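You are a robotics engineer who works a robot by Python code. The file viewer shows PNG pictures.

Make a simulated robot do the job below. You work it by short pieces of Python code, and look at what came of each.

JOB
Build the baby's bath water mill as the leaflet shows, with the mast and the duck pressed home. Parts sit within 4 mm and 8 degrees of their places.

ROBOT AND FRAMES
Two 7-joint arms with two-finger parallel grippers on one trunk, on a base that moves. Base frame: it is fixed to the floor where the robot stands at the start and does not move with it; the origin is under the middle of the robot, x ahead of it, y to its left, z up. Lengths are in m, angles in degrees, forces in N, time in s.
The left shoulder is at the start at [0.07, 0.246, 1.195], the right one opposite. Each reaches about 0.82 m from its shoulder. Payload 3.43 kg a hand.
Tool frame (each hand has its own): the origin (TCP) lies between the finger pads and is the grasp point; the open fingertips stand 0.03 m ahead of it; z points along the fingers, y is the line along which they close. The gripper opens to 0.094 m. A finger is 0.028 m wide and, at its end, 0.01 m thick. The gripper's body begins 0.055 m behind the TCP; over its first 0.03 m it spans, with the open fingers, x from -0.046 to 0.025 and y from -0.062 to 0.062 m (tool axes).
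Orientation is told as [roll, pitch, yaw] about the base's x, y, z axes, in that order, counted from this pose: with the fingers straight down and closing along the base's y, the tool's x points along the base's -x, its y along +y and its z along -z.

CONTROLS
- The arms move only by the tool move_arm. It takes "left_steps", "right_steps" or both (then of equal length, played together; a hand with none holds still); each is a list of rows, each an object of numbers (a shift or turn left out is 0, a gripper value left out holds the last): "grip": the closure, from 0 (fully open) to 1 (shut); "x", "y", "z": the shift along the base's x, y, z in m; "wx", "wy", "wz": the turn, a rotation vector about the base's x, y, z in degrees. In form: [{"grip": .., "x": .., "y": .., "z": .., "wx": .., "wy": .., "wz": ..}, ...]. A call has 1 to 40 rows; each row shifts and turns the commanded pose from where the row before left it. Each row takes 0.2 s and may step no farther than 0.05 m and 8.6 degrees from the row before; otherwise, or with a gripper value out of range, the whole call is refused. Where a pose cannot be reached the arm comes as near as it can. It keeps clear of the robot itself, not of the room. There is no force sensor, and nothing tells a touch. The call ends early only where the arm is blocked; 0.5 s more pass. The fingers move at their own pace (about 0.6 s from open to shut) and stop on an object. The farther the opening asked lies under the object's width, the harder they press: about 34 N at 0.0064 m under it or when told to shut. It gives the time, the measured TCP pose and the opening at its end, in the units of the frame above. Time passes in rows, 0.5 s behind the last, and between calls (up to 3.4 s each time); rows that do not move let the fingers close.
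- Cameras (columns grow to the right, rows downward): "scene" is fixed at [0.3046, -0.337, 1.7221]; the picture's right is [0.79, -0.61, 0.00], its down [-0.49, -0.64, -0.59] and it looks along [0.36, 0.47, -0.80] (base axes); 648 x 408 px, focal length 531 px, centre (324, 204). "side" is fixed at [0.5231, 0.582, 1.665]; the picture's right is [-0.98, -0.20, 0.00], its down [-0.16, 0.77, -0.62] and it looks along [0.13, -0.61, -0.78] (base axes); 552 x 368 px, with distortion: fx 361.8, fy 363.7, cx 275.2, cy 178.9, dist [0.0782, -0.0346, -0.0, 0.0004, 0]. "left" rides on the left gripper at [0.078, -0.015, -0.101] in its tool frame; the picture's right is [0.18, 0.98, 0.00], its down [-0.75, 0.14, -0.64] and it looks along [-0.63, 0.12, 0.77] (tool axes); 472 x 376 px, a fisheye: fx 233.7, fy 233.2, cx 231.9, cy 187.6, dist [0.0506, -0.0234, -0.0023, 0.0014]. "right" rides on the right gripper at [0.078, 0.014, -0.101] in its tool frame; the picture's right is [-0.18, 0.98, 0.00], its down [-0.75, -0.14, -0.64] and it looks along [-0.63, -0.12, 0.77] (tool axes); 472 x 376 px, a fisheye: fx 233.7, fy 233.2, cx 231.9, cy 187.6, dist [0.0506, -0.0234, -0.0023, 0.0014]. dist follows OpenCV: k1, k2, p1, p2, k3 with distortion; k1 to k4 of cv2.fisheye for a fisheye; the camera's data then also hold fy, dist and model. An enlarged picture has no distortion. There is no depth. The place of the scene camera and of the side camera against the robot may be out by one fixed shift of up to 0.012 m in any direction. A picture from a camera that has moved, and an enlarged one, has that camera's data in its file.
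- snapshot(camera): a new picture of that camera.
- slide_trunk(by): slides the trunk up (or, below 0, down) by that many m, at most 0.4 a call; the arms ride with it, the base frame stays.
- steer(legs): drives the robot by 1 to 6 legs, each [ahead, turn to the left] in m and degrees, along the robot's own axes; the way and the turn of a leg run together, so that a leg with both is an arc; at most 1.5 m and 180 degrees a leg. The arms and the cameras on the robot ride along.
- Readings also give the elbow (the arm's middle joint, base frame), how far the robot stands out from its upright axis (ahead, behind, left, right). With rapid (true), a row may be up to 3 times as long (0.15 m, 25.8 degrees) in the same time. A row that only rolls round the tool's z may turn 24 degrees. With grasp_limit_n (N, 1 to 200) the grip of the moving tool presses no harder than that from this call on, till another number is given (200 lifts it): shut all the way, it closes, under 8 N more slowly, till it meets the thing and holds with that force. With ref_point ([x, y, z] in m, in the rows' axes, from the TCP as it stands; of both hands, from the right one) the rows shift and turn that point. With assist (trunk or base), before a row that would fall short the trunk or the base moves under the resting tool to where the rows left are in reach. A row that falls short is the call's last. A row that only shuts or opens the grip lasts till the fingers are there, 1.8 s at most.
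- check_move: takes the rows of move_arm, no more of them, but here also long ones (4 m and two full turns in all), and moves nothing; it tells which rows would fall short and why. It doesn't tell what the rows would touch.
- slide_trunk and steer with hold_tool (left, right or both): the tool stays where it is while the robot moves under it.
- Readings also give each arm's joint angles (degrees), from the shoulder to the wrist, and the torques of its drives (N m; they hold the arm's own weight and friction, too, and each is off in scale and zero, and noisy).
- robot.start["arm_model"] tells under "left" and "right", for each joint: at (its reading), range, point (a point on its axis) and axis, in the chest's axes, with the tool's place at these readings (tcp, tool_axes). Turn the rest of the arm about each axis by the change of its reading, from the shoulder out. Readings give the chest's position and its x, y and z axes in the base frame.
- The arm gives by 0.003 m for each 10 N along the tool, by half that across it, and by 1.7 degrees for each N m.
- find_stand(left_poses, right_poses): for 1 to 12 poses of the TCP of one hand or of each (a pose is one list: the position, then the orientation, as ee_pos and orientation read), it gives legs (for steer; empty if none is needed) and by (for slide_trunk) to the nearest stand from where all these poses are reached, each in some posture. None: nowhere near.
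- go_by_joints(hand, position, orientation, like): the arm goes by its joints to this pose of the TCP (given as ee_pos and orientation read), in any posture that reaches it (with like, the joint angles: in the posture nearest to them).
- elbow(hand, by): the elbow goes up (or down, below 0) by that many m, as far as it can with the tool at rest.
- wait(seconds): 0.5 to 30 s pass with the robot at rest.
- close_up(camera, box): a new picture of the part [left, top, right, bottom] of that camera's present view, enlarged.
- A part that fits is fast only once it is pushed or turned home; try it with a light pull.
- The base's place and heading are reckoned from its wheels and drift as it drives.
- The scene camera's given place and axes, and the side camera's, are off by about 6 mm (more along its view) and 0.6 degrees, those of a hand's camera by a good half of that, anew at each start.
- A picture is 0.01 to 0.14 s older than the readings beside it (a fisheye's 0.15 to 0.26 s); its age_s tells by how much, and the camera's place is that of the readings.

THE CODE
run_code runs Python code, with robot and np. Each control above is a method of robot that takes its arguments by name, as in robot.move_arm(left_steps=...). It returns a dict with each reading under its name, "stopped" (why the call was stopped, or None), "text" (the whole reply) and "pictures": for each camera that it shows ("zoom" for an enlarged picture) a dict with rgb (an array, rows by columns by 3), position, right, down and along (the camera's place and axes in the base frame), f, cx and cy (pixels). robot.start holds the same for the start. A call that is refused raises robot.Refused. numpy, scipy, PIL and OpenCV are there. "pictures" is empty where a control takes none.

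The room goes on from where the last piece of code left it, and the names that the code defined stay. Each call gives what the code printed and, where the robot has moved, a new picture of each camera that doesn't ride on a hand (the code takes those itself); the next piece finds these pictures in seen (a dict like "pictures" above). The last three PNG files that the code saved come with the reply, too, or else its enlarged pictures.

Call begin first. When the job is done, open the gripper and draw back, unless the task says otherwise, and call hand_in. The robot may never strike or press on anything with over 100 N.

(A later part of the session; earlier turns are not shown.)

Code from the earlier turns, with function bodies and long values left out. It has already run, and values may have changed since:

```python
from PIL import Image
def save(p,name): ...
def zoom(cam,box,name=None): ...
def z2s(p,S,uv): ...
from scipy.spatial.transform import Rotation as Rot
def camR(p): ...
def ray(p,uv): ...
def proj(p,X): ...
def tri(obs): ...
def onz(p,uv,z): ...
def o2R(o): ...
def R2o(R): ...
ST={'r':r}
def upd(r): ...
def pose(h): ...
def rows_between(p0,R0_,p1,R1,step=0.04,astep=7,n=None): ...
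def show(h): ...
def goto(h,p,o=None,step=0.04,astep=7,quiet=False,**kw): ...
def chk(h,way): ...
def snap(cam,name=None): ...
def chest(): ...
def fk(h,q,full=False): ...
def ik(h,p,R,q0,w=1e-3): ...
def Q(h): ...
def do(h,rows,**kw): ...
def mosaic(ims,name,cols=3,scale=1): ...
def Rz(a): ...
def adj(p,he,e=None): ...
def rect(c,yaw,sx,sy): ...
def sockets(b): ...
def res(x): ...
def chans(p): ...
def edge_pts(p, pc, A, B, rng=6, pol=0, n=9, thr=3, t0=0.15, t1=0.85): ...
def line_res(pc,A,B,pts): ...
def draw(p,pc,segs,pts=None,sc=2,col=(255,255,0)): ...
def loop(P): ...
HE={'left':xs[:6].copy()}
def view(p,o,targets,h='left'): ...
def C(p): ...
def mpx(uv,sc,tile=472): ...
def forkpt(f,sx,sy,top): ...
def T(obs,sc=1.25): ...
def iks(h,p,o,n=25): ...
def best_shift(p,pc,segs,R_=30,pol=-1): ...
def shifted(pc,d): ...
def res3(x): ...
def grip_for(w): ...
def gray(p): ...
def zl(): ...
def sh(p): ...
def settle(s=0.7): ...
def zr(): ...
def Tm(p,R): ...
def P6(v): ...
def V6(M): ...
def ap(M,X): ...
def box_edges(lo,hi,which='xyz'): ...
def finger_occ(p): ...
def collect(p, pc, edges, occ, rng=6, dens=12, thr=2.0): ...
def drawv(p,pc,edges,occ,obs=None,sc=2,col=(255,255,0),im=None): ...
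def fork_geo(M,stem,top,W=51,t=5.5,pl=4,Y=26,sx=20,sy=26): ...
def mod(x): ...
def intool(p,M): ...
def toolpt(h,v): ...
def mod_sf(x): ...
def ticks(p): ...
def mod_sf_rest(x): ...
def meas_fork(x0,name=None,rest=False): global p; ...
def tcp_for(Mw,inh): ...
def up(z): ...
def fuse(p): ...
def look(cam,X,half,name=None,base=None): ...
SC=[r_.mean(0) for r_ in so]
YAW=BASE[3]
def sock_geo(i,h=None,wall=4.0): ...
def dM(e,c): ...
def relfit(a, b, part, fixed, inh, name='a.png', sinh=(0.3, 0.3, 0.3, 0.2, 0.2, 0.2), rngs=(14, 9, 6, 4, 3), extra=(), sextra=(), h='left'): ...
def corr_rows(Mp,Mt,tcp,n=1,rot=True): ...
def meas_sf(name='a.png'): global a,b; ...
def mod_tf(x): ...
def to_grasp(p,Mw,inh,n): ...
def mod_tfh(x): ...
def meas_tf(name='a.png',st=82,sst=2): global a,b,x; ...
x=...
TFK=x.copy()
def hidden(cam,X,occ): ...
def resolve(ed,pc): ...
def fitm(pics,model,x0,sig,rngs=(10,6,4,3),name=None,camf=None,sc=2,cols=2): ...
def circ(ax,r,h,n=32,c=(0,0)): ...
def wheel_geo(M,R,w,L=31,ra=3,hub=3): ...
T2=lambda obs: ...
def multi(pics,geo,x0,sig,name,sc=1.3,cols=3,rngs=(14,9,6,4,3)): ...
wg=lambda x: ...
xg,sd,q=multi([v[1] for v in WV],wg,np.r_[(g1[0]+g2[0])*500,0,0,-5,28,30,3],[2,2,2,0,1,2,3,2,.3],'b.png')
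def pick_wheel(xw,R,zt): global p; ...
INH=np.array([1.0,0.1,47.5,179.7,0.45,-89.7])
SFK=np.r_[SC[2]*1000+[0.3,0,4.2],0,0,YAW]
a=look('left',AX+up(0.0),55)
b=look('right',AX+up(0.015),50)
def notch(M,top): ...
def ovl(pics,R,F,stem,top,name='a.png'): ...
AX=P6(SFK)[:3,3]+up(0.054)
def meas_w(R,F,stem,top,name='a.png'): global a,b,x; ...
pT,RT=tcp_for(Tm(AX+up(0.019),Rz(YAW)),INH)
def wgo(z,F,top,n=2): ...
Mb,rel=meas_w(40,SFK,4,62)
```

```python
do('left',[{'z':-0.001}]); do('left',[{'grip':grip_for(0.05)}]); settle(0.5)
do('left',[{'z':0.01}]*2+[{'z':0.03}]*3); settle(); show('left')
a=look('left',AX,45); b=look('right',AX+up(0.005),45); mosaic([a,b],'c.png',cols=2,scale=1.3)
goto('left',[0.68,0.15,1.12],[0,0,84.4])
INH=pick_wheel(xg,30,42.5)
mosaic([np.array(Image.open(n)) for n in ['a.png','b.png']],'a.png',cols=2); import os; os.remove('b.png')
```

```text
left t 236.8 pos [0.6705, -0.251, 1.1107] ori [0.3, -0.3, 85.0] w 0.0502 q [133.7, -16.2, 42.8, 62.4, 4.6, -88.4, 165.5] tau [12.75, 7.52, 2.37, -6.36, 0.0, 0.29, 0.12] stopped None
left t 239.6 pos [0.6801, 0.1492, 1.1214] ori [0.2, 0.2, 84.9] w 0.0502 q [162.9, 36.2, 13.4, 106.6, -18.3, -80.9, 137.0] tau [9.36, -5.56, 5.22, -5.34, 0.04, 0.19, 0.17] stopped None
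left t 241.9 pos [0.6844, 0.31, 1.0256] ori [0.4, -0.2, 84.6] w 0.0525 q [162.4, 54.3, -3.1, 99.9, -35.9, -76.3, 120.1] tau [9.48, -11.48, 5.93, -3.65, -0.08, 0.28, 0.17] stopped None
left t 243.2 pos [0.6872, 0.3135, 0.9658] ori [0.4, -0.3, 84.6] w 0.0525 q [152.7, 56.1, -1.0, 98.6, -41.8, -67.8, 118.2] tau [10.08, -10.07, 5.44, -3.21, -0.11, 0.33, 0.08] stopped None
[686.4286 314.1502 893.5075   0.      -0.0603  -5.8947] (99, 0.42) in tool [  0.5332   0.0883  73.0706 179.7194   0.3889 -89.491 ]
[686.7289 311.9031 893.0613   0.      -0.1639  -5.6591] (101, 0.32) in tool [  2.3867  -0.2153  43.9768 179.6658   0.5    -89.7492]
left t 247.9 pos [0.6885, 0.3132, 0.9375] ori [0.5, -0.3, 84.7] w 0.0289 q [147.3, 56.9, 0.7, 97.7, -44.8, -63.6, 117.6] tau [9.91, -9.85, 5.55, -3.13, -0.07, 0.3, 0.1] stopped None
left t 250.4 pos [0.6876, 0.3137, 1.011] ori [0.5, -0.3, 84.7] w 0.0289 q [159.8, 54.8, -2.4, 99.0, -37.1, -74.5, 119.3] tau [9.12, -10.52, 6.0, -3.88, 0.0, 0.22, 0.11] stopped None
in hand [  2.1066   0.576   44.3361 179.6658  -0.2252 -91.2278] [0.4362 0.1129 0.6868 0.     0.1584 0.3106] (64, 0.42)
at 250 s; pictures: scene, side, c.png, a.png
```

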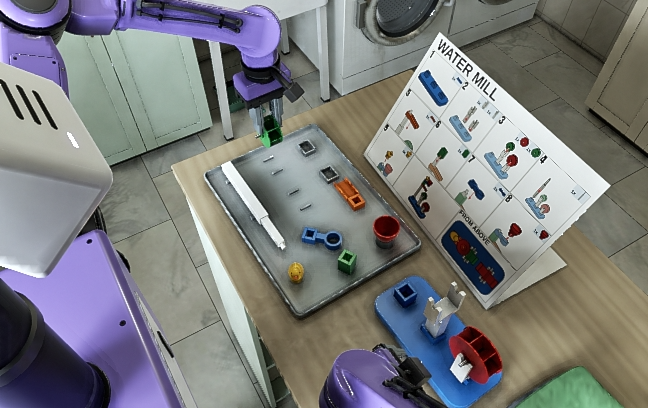

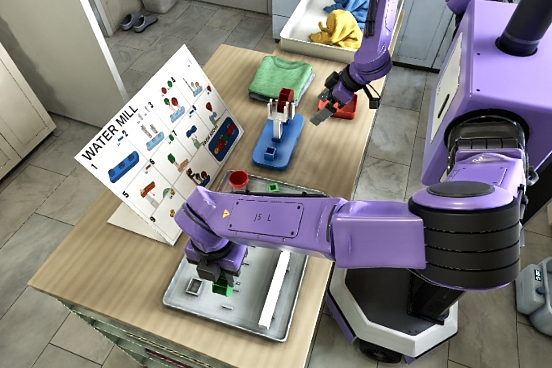

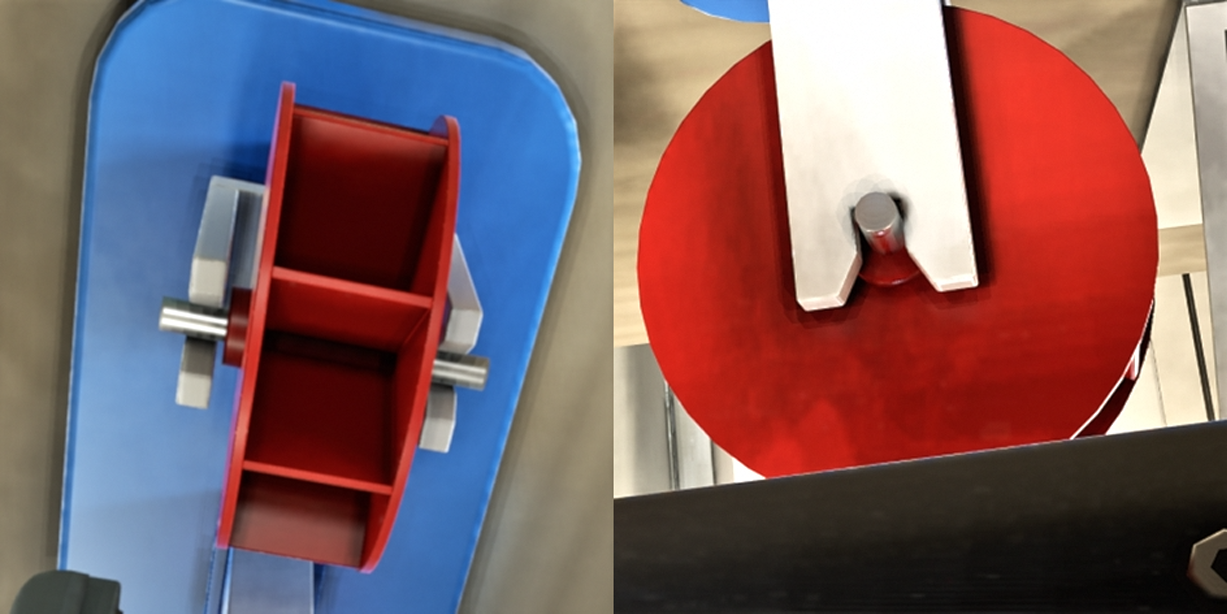

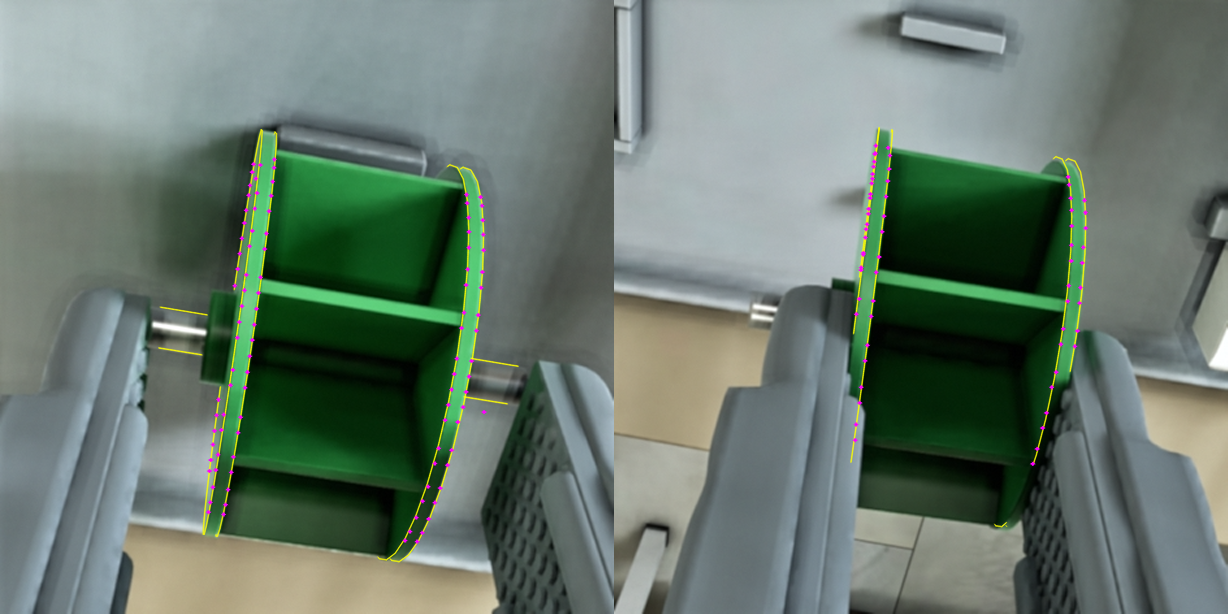

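```python
INH=np.array([2.3,0.0,44.2,179.7,0.45,-89.75])
TFK=np.r_[TFK[:3],0,0,YAW]
goto('right',[0.562,-0.157,1.03],[0,-33,-5])
AX=P6(TFK)[:3,3]+up(0.044)
pT,RT=tcp_for(Tm(AX+up(0.021),Rz(YAW)),INH); print(pT,R2o(RT))
goto('left',[0.68,0.2,1.13]); goto('left',[pT[0],pT[1],1.13],RT); assert not ST['bad']
goto('left',pT+up(0.025),RT,step=0.03); goto('left',pT,RT,step=0.01)
Mb,rel=meas_w(30,TFK,64,52)
```

```text
right t 251.6 pos [0.5627, -0.156, 1.0331] ori [0.1, -33.1, -5.2] w 0.0935 q [130.7, 14.9, 61.7, 129.7, 56.6, 75.6, -86.9] tau [9.78, 2.89, 6.24, -3.36, -0.51, -0.01, 0.0] stopped None
[ 0.6777 -0.173   1.0706] [ 0.4487 -0.302  85.1049]
left t 253.1 pos [0.6806, 0.1998, 1.1296] ori [0.5, -0.3, 84.7] w 0.0289 q [166.7, 40.4, 8.3, 104.4, -19.2, -85.5, 132.9] tau [9.84, -6.92, 5.33, -4.98, 0.0, 0.24, 0.12] stopped None
left t 255.7 pos [0.6771, -0.1728, 1.1302] ori [0.4, -0.3, 85.1] w 0.0289 q [142.1, -5.0, 39.9, 77.8, 2.9, -83.9, 159.5] tau [13.01, 7.24, 2.55, -6.23, -0.06, 0.3, 0.07] stopped None
left t 256.7 pos [0.676, -0.1729, 1.095] ori [0.2, -0.4, 85.1] w 0.0289 q [140.2, -6.0, 38.2, 80.3, 0.3, -77.7, 157.5] tau [13.03, 6.93, 2.43, -5.96, 0.04, 0.3, 0.09] stopped None
left t 257.9 pos [0.6782, -0.1729, 1.0719] ori [0.5, 0.1, 85.1] w 0.0289 q [138.0, -6.7, 37.1, 80.6, -0.8, -74.3, 156.0] tau [12.46, 7.05, 2.95, -5.91, -0.02, 0.35, 0.11] stopped None
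rel [ 1.434  -0.5877 22.3481  0.      0.0354  0.0729] (242, 0.45) inh [  1.9256  -0.0844  43.5902 179.7      0.4538 -89.8276] err [ 1.2457 -0.8087 -0.3718] [ 0.4017 -0.5727 -0.6264] tau [13.09, 6.35, 2.92, -6.15, 0.04, 0.23, 0.08]
at 259 s; pictures: scene, side, a.png
```

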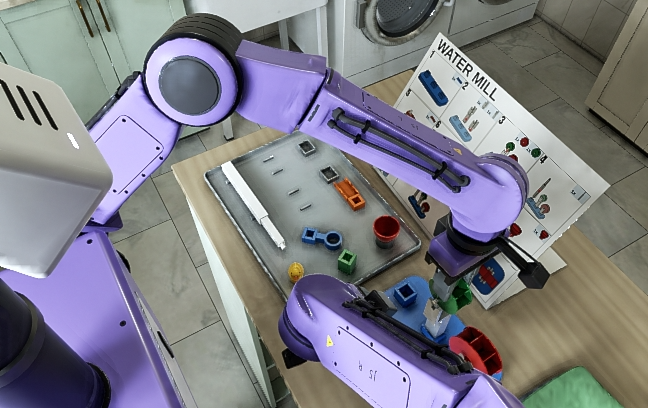

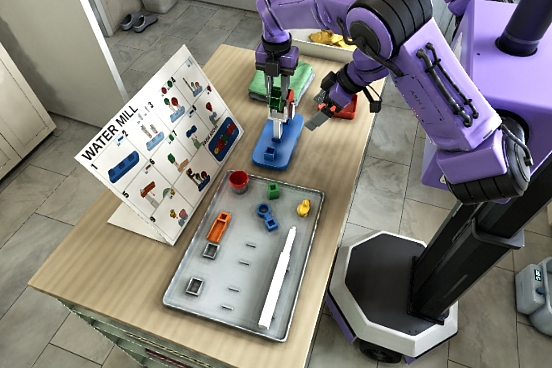

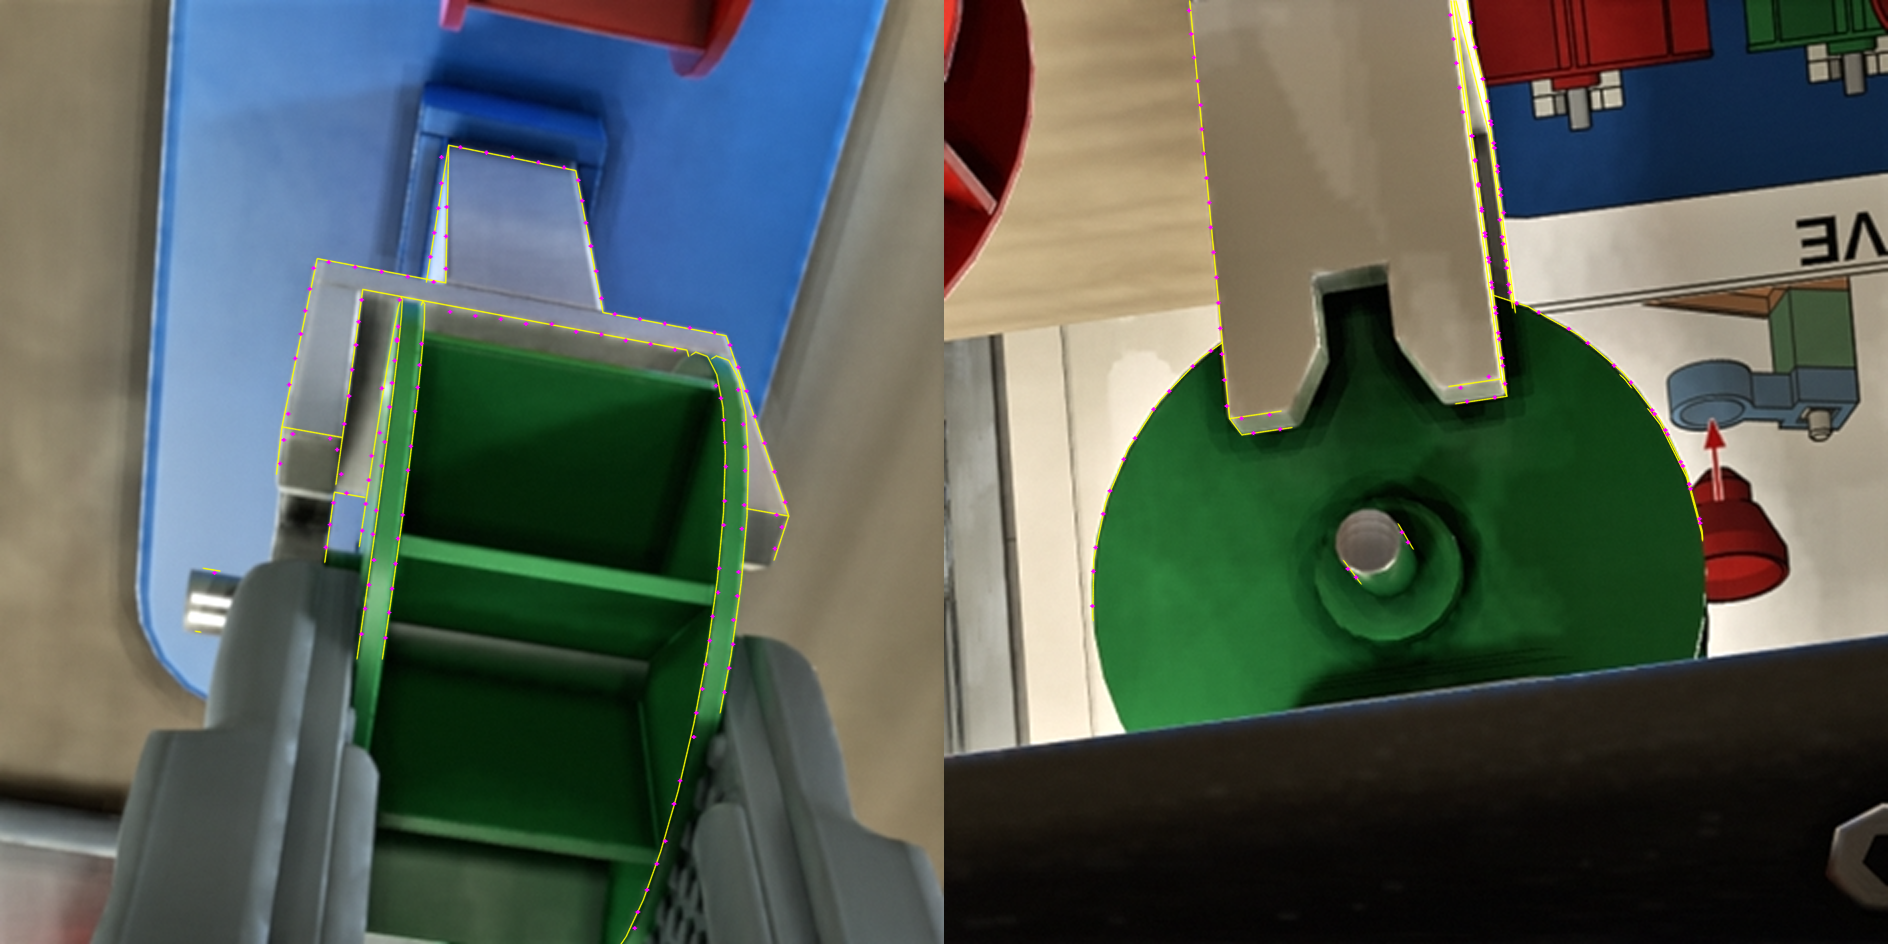

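```python
INH=x[:6].copy()
wgo(17,TFK,52); Mb,rel=meas_w(30,TFK,64,52,None)
if abs(rel[0])>0.7: wgo(16.5,TFK,52); Mb,rel=meas_w(30,TFK,64,52,None)
wgo(7,TFK,52,3); Mb,rel=meas_w(30,TFK,64,52,None)
wgo(0.0,TFK,52,3); Mb,rel=meas_w(30,TFK,64,52)
```

```text
rel [-0.233  -0.5094 17.4453  0.      0.0356  0.1669] (231, 0.43) inh [  1.9597  -0.1439  43.5512 179.7      0.4692 -89.888 ] err [ 1.0891 -0.3292 -0.4257] [ 0.4663 -0.5354 -0.6067] tau [12.52, 6.27, 2.78, -5.83, -0.04, 0.23, 0.14]
rel [1.1249 0.7703 6.4694 0.     0.0125 0.0957] (246, 0.41) inh [  2.0424  -0.1456  43.4037 179.7      0.4501 -89.8645] err [ 0.9303 -0.7232 -0.4071] [ 0.6373 -0.7027 -0.6799] tau [12.9, 6.43, 3.0, -6.51, -0.01, 0.28, 0.13]
rel [0.3178 0.2991 0.5859 0.     0.11   0.1211] (255, 0.44) inh [  1.9805  -0.0858  43.2578 179.7      0.4614 -89.8669] err [ 0.4272  0.3527 -0.3165] [ 0.7522 -0.7124 -0.6797] tau [13.24, 6.31, 2.77, -5.89, 0.07, 0.29, 0.14]
at 264 s; pictures: scene, side, a.png
```

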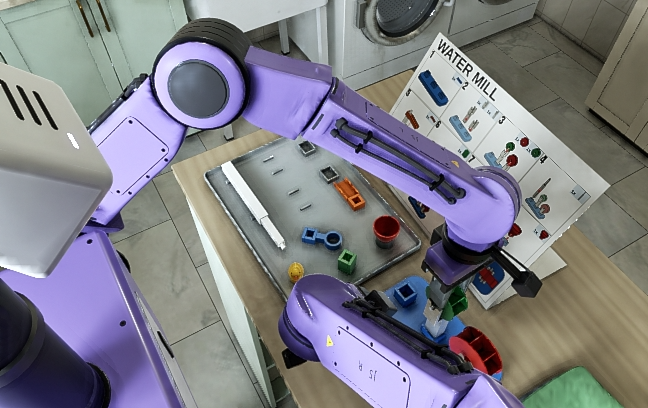

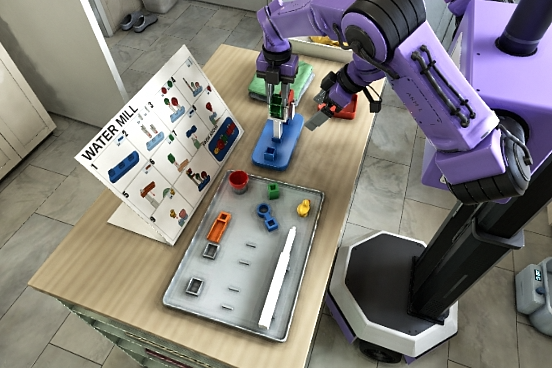

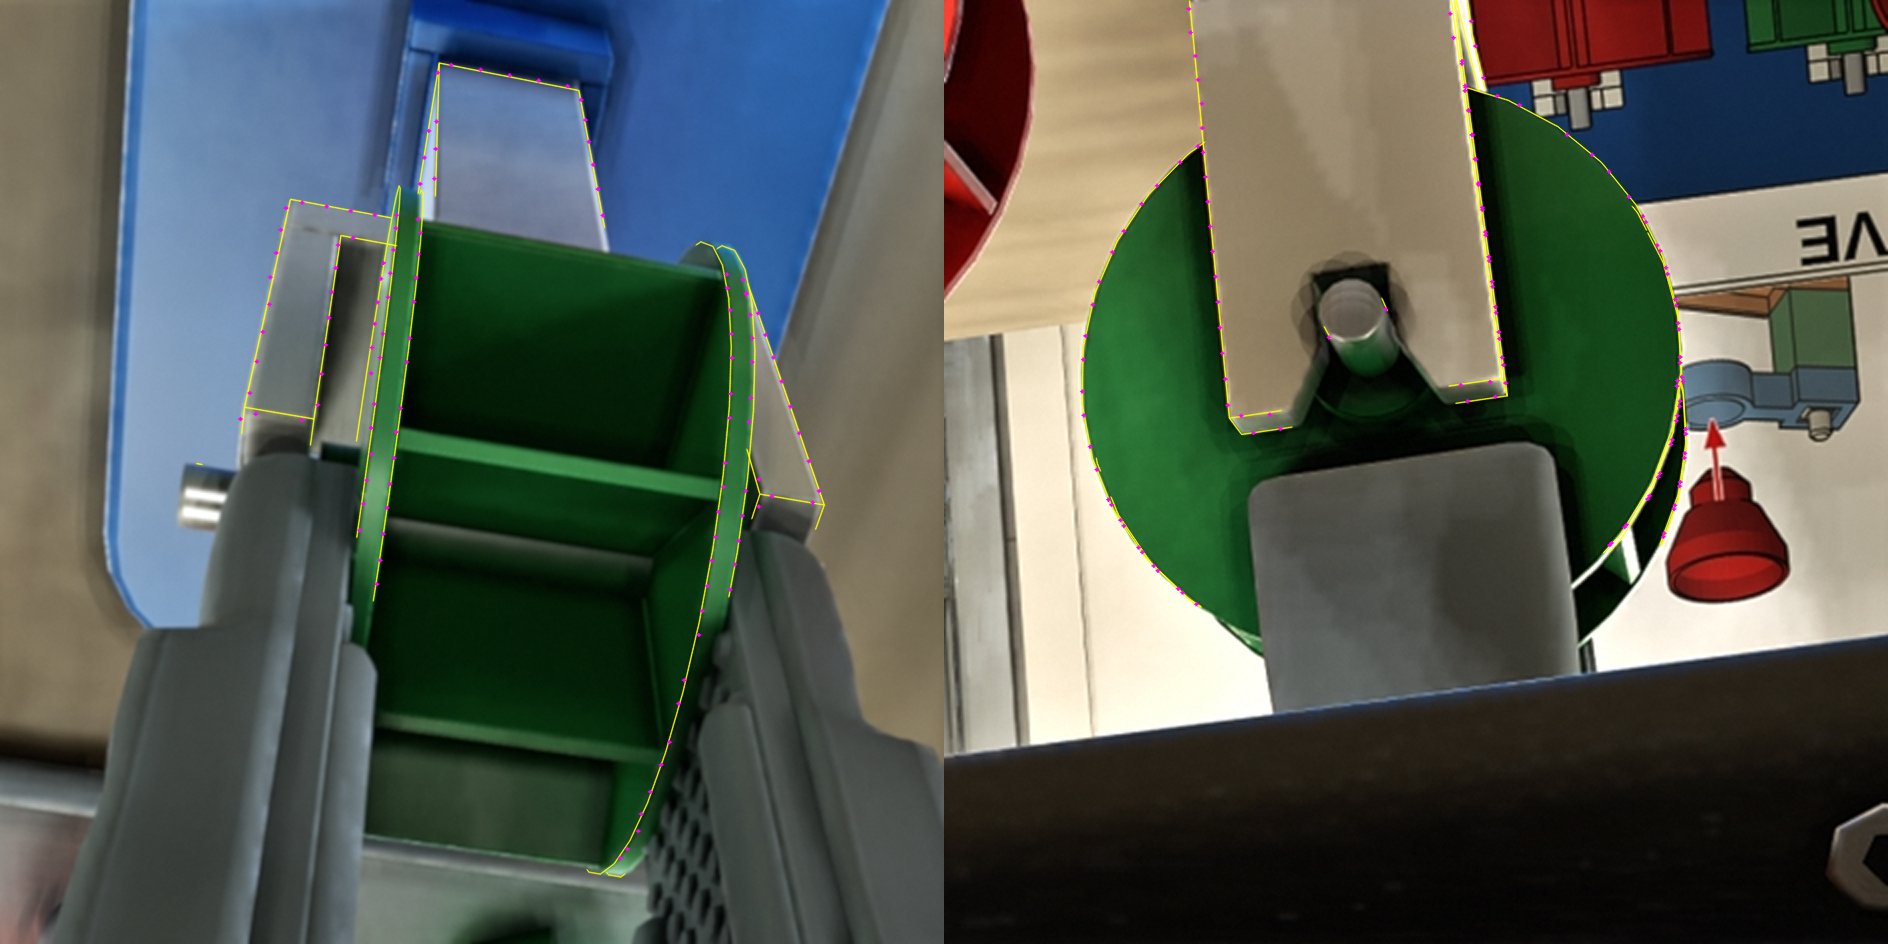

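```python
do('left',[{'z':-0.0015}]); settle(0.5); do('left',[{'grip':grip_for(0.05)}]); settle(0.5)
do('left',[{'z':0.01}]*2+[{'z':0.025}]*2); settle(); show('left')
a=look('left',AX,48); b=look('right',AX+up(0.005),45); mosaic([a,b],'c.png',cols=2,scale=1.3)
goto('left',[0.66,0.05,1.12],[0,0,60])
MTIP=np.array([0.577,0.125,0.877]); MBOT=np.array([0.60,0.37,0.877]); MSH=np.array([0.583,0.19,0.877])
MV=[view([0.60,0.16,1.0],[0,0,-5],[(MTIP,36),(MSH,36),(MBOT,36)]),view([0.62,0.31,1.0],[0,0,-5],[(MTIP,36),(MSH,36),(MBOT,36)]),view([0.66,0.24,1.02],[0,10,-5],[(MTIP,36),(MSH,36),(MBOT,36)])]
mosaic([z for v in MV for z in v],'a.png',scale=1.25)
```

```text
left t 268.3 pos [0.6784, -0.1749, 1.1189] ori [0.5, 0.1, 85.1] w 0.0501 q [141.0, -5.1, 39.3, 78.1, 2.2, -82.0, 158.5] tau [12.24, 6.21, 3.3, -5.92, 0.03, 0.23, 0.11] stopped None
left t 271.0 pos [0.6569, 0.0513, 1.1183] ori [-0.1, -0.4, 59.8] w 0.0501 q [156.8, 30.9, 27.4, 109.9, -18.7, -79.1, 125.8] tau [9.91, -2.38, 5.12, -5.37, 0.06, 0.34, 0.11] stopped None
left t 274.1 pos [0.6007, 0.161, 1.0008] ori [-0.1, 0.2, -4.8] w 0.0501 q [157.2, 68.3, 16.7, 127.9, -53.3, -85.7, 70.6] tau [6.85, -8.08, 6.44, -1.88, 0.0, 0.31, 0.18] stopped None
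left t 276.0 pos [0.6189, 0.3112, 0.9997] ori [0.0, -0.1, -5.4] w 0.0501 q [148.5, 102.7, 36.9, 114.9, -55.8, -122.2, 60.9] tau [5.69, -11.18, 7.55, 0.53, -0.04, 0.15, 0.2] stopped None
left t 277.7 pos [0.6604, 0.2385, 1.0219] ori [0.1, 10.0, -4.9] w 0.0501 q [141.1, 68.4, 31.7, 103.8, -38.4, -104.4, 59.1] tau [9.5, -7.84, 7.55, -2.22, 0.11, 0.24, 0.05] stopped None
at 278 s; pictures: scene, side, c.png, a.png
```

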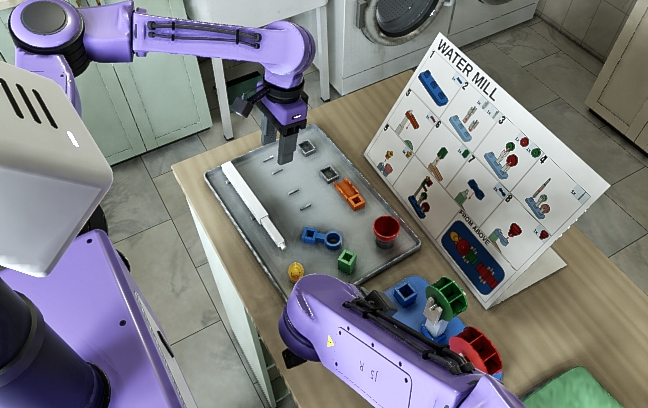

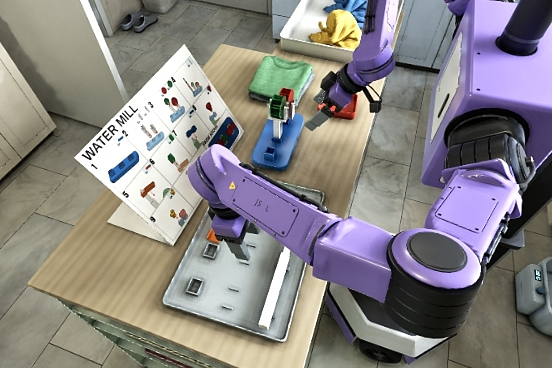

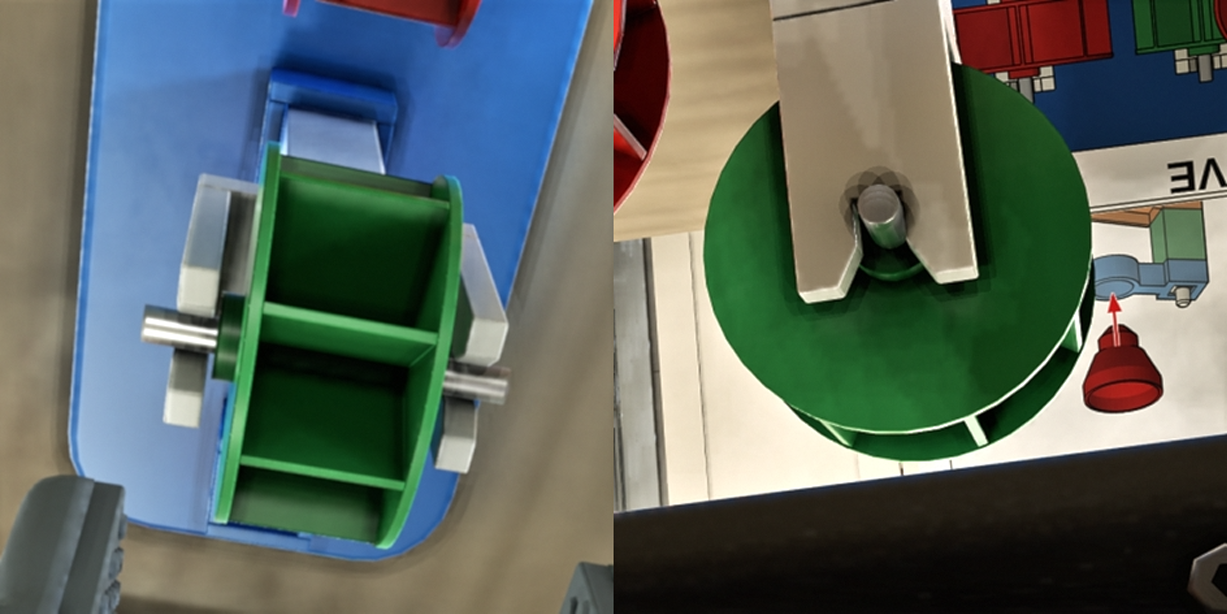

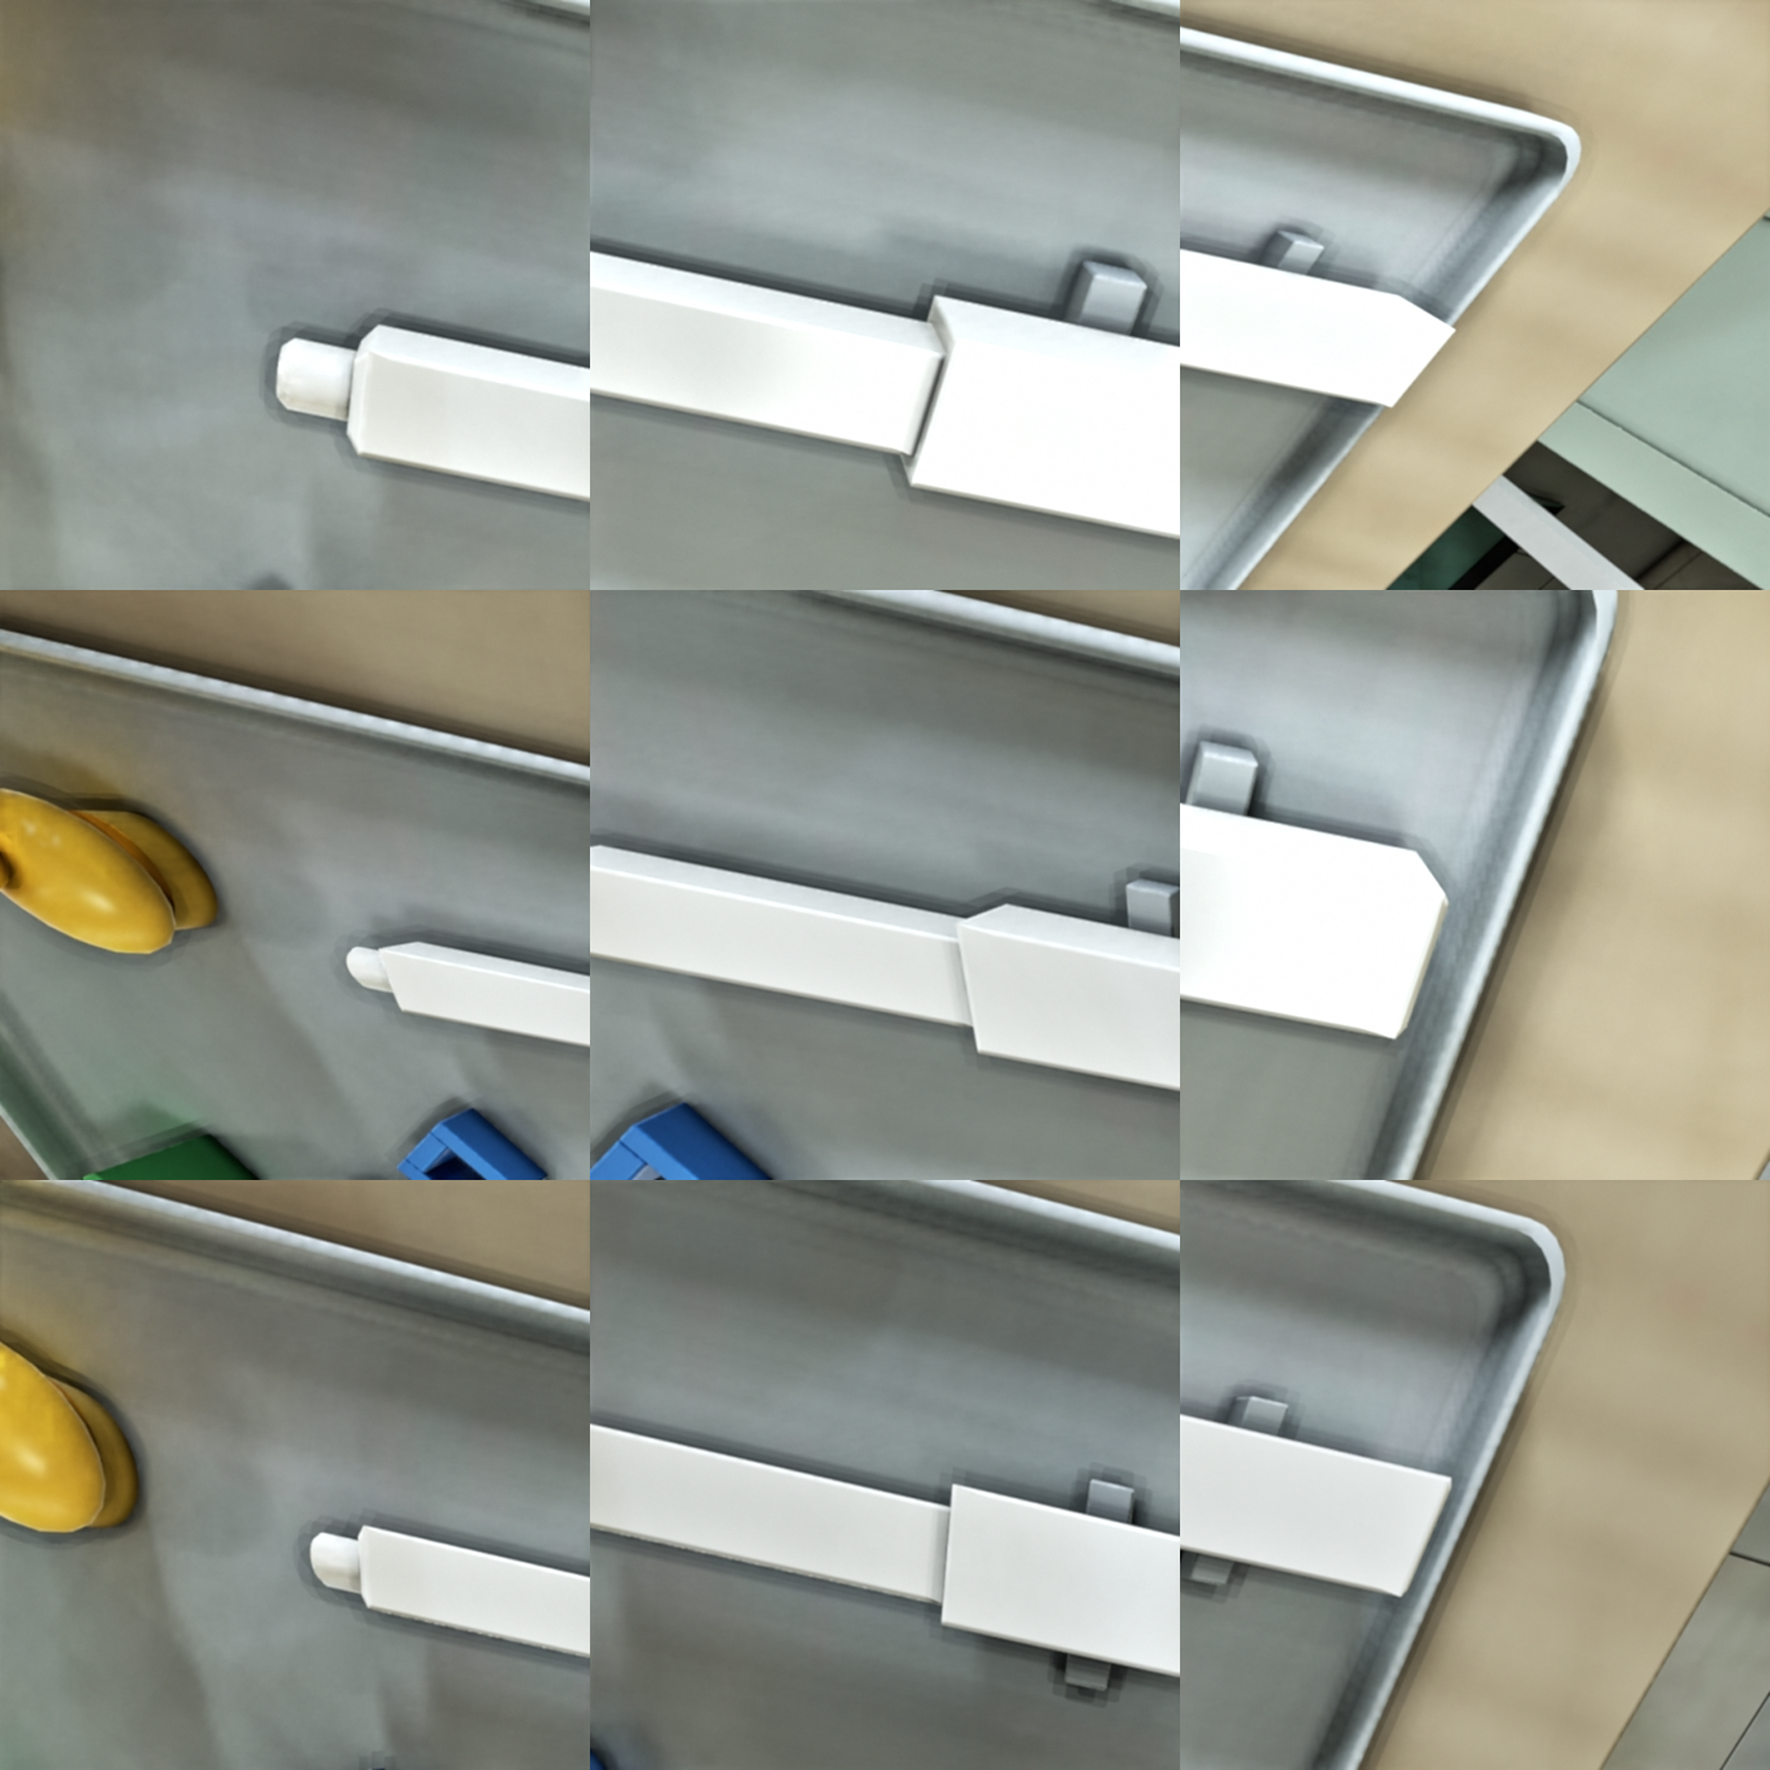

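```python
s1=T2([(MV[0][1],(911,486)),(MV[1][1],(978,1052)),(MV[2][1],(942,1623))]); s2=T2([(MV[0][1],(949,341)),(MV[1][1],(958,925)),(MV[2][1],(952,1485))])
b1=T2([(MV[0][2],(1392,406)),(MV[1][2],(1396,1038)),(MV[2][2],(1401,1595))]); u1=T2([(MV[0][0],(360,454)),(MV[1][0],(402,1010)),(MV[2][0],(369,1607))]); t1=T2([(MV[0][0],(277,374)),(MV[2][0],(310,1558))])
print(s1,s2,b1,u1,t1,sep='\n')
def mast_geo(M,L1,L2,L3,a=20,b=15,r=4.5,zmin=0):
    a/=2;b/=2
    E=[(ap(M,u),ap(M,v)) for u,v in box_edges((-a,-a,zmin),(a,a,L1))+box_edges((-b,-b,L1),(b,b,L2),'z')+loop(np.array([[-b,-b,L2],[-b,b,L2],[b,b,L2],[b,-b,L2]]))]
    E=[e for e in E if np.linalg.norm(e[0]-e[1])<0.05]+[(e[0]+(e[1]-e[0])*t,e[0]+(e[1]-e[0])*(t+.125)) for e in E if np.linalg.norm(e[0]-e[1])>=0.05 for t in np.arange(0,1,.125)]
    for s_ in(-r,r): E.append((ap(M,(0,0,L2+3)),ap(M,(0,0,L3-1.5)),0,s_))
    return E,[(M,(-a,-a,zmin),(a,a,L1)),(M,(-b,-b,L1),(b,b,L2+1)),(M,2,r,L2,L3)]
yaw0=np.degrees(np.arctan2(-(b1[0]-s1[0])[0],(b1[0]-s1[0])[1])); print(yaw0,np.linalg.norm(b1[0]-s1[0]),np.linalg.norm(b1[0]-u1[0]))
Mlie=lambda x:P6([x[0],x[1],x[2],90+x[3],x[4],x[5]])
pics=[z for v in MV for z in v]
def multi(pics,geo,x0,sig,name,sc=1.3,cols=3,rngs=(14,9,6,4,3),grp=None):
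    n=len(x0); grp=grp or list(range(len(pics))); k=max(grp)+1
    camf=lambda x,i: adj(pics[i],HE[pics[i]['cam']],x[n+6*grp[i]:n+6*grp[i]+6])
    x,sd,q=fitm(pics,geo,np.r_[x0,np.zeros(6*k)],np.r_[sig,([.5]*3+[.05]*3)*k],rngs=rngs,name=name,camf=camf,sc=sc,cols=cols); return x[:n],sd[:n],q
c0=(b1[0]+Rz(yaw0)@[-0.01,0,-0.01])*1000; L1=np.linalg.norm(b1[0]-s1[0])*1000; L2=np.linalg.norm(b1[0]-u1[0])*1000
xm,sd,q=multi(pics,lambda x:mast_geo(Mlie(x),*x[6:]),np.r_[c0,0,0,yaw0,L1,L2,L2+13,20,15,4.5],[2,2,2,.3,0,1,2,2,0,1,1,1],'a.png',grp=[0,0,0,1,1,1,2,2,2],sc=1.1); print(xm,sd,q)
print('tip local',(t1[0]-Mlie(xm)[:3,3])@Mlie(xm)[:3,:3]*1000)
```

```text
(array([0.5947, 0.1947, 0.8919]), array([0.0011, 0.001 , 0.0008]))
(array([0.5754, 0.1961, 0.8906]), array([0.0013, 0.001 , 0.001 ]))
(array([0.6104, 0.3583, 0.8912]), array([0.0011, 0.0007, 0.0006]))
(array([0.5853, 0.1295, 0.8891]), array([0.001 , 0.001 , 0.0009]))
(array([0.5774, 0.1178, 0.8877]), array([0.0004, 0.0004]))
-5.483926434919194 0.16438989129555345 0.2301828270232002
Traceback (most recent call last):
  File "code54", line 19, in <module>
    xm,sd,q=multi(pics,lambda x:mast_geo(Mlie(x),*x[6:]),np.r_[c0,0,0,yaw0,L1,L2,L2+13,20,15,4.5],[2,2,2,.3,0,1,2,2,0,1,1,1],'a.png',grp=[0,0,0,1,1,1,2,2,2],sc=1.1); print(xm,sd,q)
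            ~~~~~^^^^^^^^^^^^^^^^^^^^^^^^^^^^^^^^^^^^^^^^^^^^^^^^^^^^^^^^^^^^^^^^^^^^^^^^^^^^^^^^^^^^^^^^^^^^^^^^^^^^^^^^^^^^^^^^^^^^^^^^^^^^^^^^^^^^^^^^^^^^^^^^^^^
  File "code54", line 17, in multi
    x,sd,q=fitm(pics,geo,np.r_[x0,np.zeros(6*k)],np.r_[sig,([.5]*3+[.05]*3)*k],rngs=rngs,name=name,camf=camf,sc=sc,cols=cols); return x[:n],sd[:n],q
           ~~~~^^^^^^^^^^^^^^^^^^^^^^^^^^^^^^^^^^^^^^^^^^^^^^^^^^^^^^^^^^^^^^^^^^^^^^^^^^^^^^^^^^^^^^^^^^^^^^^^^^^^^^^^^^^^^^
  File "code45", line 27, in fitm
    ed,occ=model(x); obs=[collect(p,camf(x,i),resolve(ed,camf(x,i)),occ+finger_occ(p),rg) for i,p in enumerate(pics)]
           ~~~~~^^^
  File "code54", line 19, in <lambda>
    xm,sd,q=multi(pics,lambda x:mast_geo(Mlie(x),*x[6:]),np.r_[c0,0,0,yaw0,L1,L2,L2+13,20,15,4.5],[2,2,2,.3,0,1,2,2,0,1,1,1],'a.png',grp=[0,0,0,1,1,1,2,2,2],sc=1.1); print(xm,sd,q)
                                ~~~~~~~~^^^^^^^^^^^^^^^^
TypeError: mast_geo() takes from 4 to 8 positional arguments but 25 were given
at 278 s; pictures: none, as the robot has not moved
```

```python
xm,sd,q=multi(pics,lambda x:mast_geo(Mlie(x),*x[6:12]),np.r_[c0,0,0,yaw0,L1,L2,L2+13,20,15,4.5],[2,2,2,.3,0,1,2,2,0,1,1,1],'a.png',grp=[0,0,0,1,1,1,2,2,2],sc=1.1); print(xm,sd,q)
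print('tip local',(t1[0]-Mlie(xm)[:3,3])@Mlie(xm)[:3,:3]*1000)
```

```text
[600.563  359.4788 881.3378   0.2145   0.      -5.4296 165.1885 232.2129 243.1828  19.9288  13.9206   4.6866] [0.3432 0.5222 0.8338 0.1408 0.     0.0384 0.5536 0.7524 0.     0.0826 0.0668 0.1416] (545, 0.46)
tip local [ -0.1653   7.3121 242.7854]
at 278 s; pictures: a.png
```

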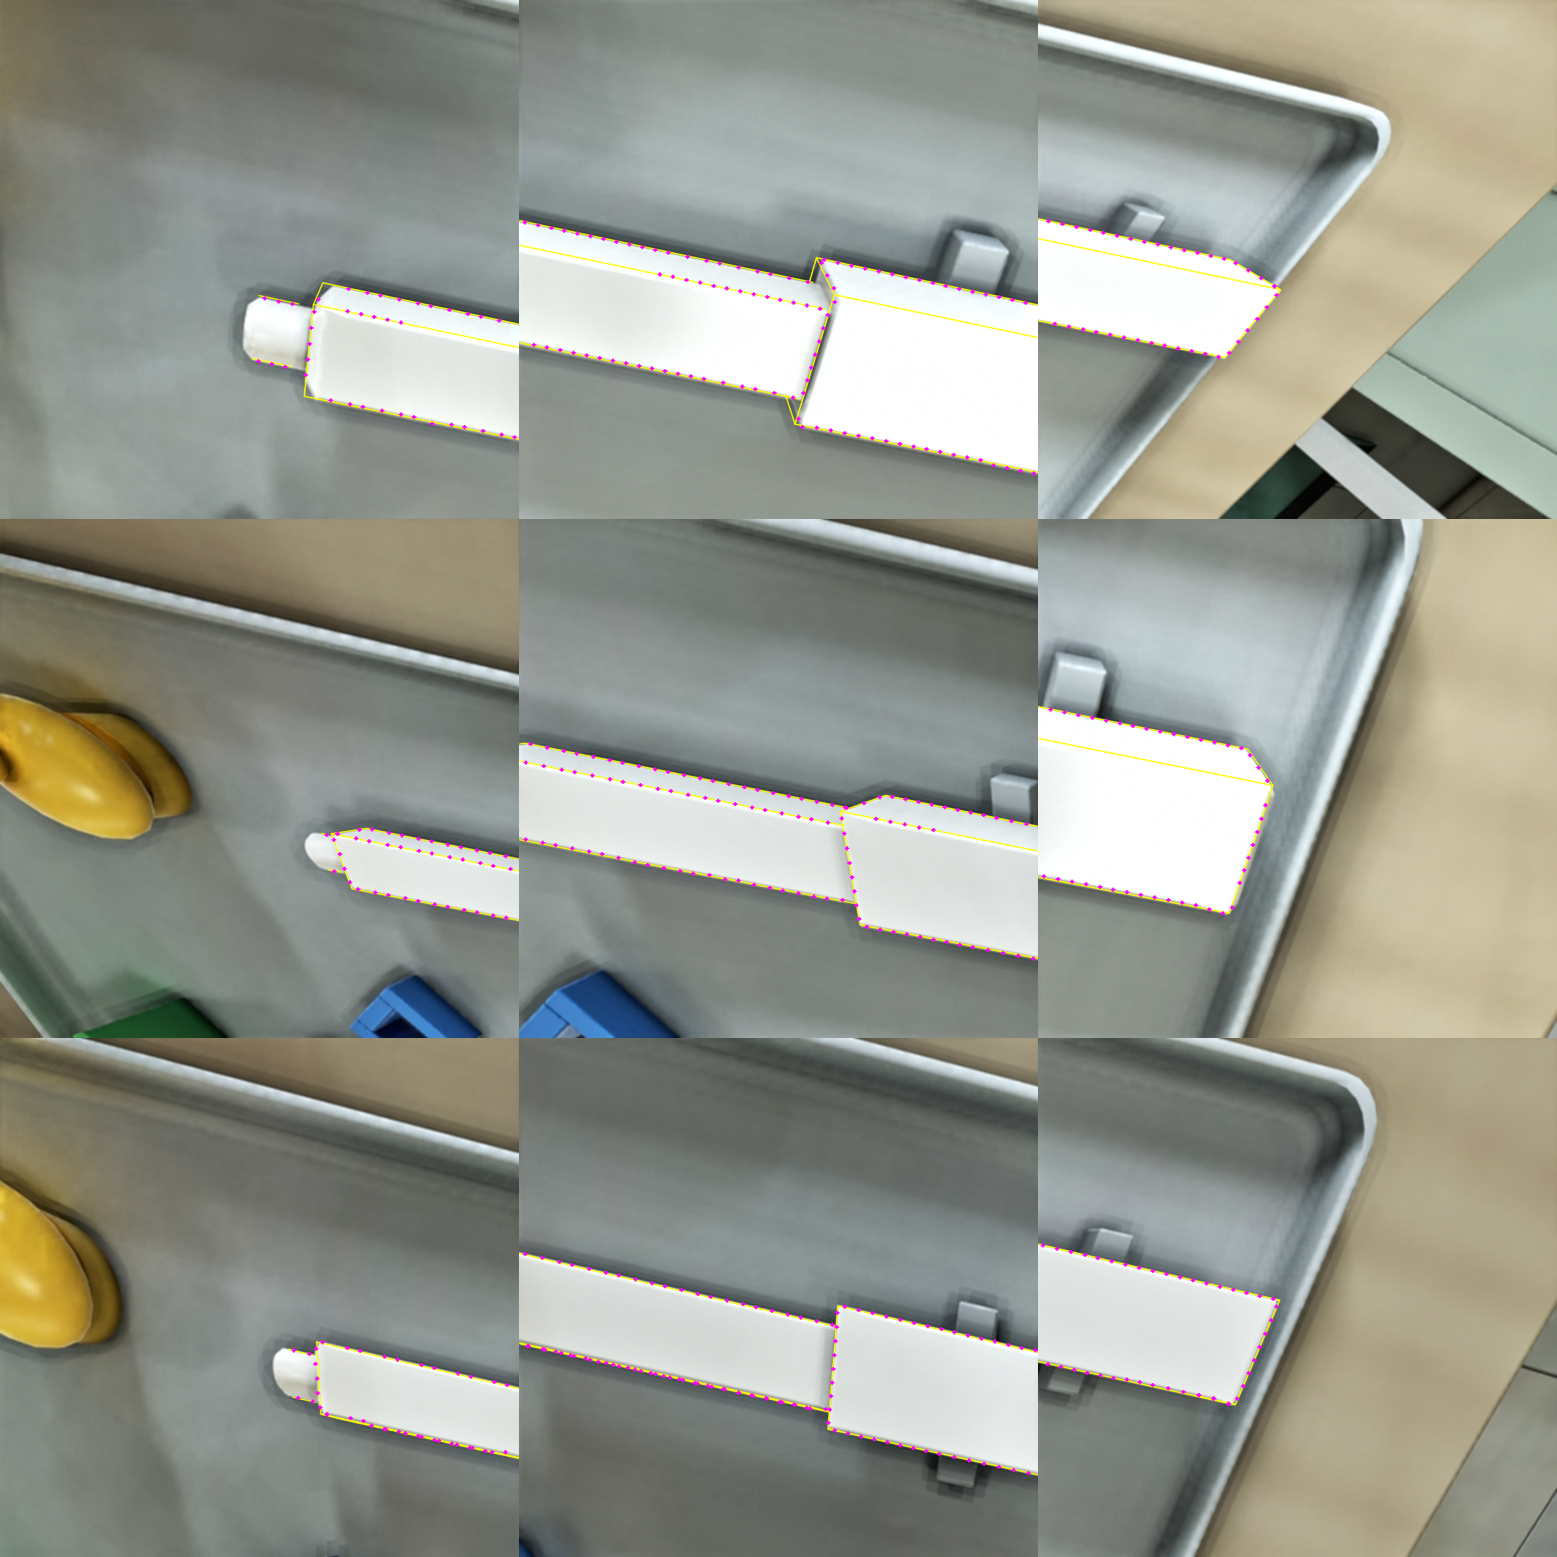

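```python
ML=Mlie(np.r_[xm[:3],0,0,xm[5]]); MG=(165,232,243,20,14,4.7)
Rg=o2R([0,30,xm[5]-90]); axp=ap(ML,(0,0,80)); pg=axp-Rg@[0,0,0.026]
INHM=V6(np.linalg.inv(Tm(pg,Rg))@ML); print(pg,INHM)
Mup=lambda z:Tm(SC[0]+up(z),Rz(YAW))
pp,Rp=tcp_for(Mup(0.005),INHM); print(pp,R2o(Rp))
zt=Rg[:,2]
way=[([0.62,0.24,1.03],[0,15,-50]),(pg+up(0.1),Rg),(pg,Rg),(pg+up(0.16),Rg),([0.63,0.15,1.08],[0,-15,-95]),([0.67,0.03,1.08],Rp),(pp+up(0.06),Rp),(pp-up(0.03),Rp)]
print(chk('left',way))
q=Q('left')
for p_,o_ in way:
    q,e=ik('left',np.array(p_),o2R(o_) if np.ndim(o_)==1 else o_,q); print(np.round(q),round(e,2),fk('left',q,True)[2][3])
```

```text
[0.5918 0.2669 0.9039] [  69.282   -0.      66.    -120.       0.      90.   ]
[ 0.6851 -0.0754  1.0042] [ -0.     -60.     -95.1451]
every row is in reach
[ 144.   74.   34.  116.  -42. -119.   31.] 0.0 [0.3826 0.3986 1.2572]
[ 142.   85.   32.  132.  -64. -131.    3.] 0.0 [0.3548 0.4147 1.2135]
[ 124.   76.   30.  127.  -85. -107.   -1.] 0.0 [0.39   0.4015 1.2204]
[ 150.   85.   35.  132.  -47. -146.   10.] 0.0 [0.3511 0.4153 1.2201]
[ 141.   79.   47.  118.  -36. -100.  -21.] 0.0 [0.371  0.4062 1.2419]
[116.  72.  57. 108.  -8. -63. -63.] 0.0 [0.416  0.3873 1.2307]
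[109.  54.  61. 105.  -8. -48. -66.] 0.0 [0.4839 0.3313 1.2438]
[ 96.  52.  62. 100.  -9. -43. -79.] 0.0 [0.4978 0.3214 1.2022]
at 278 s; pictures: scene, side
```

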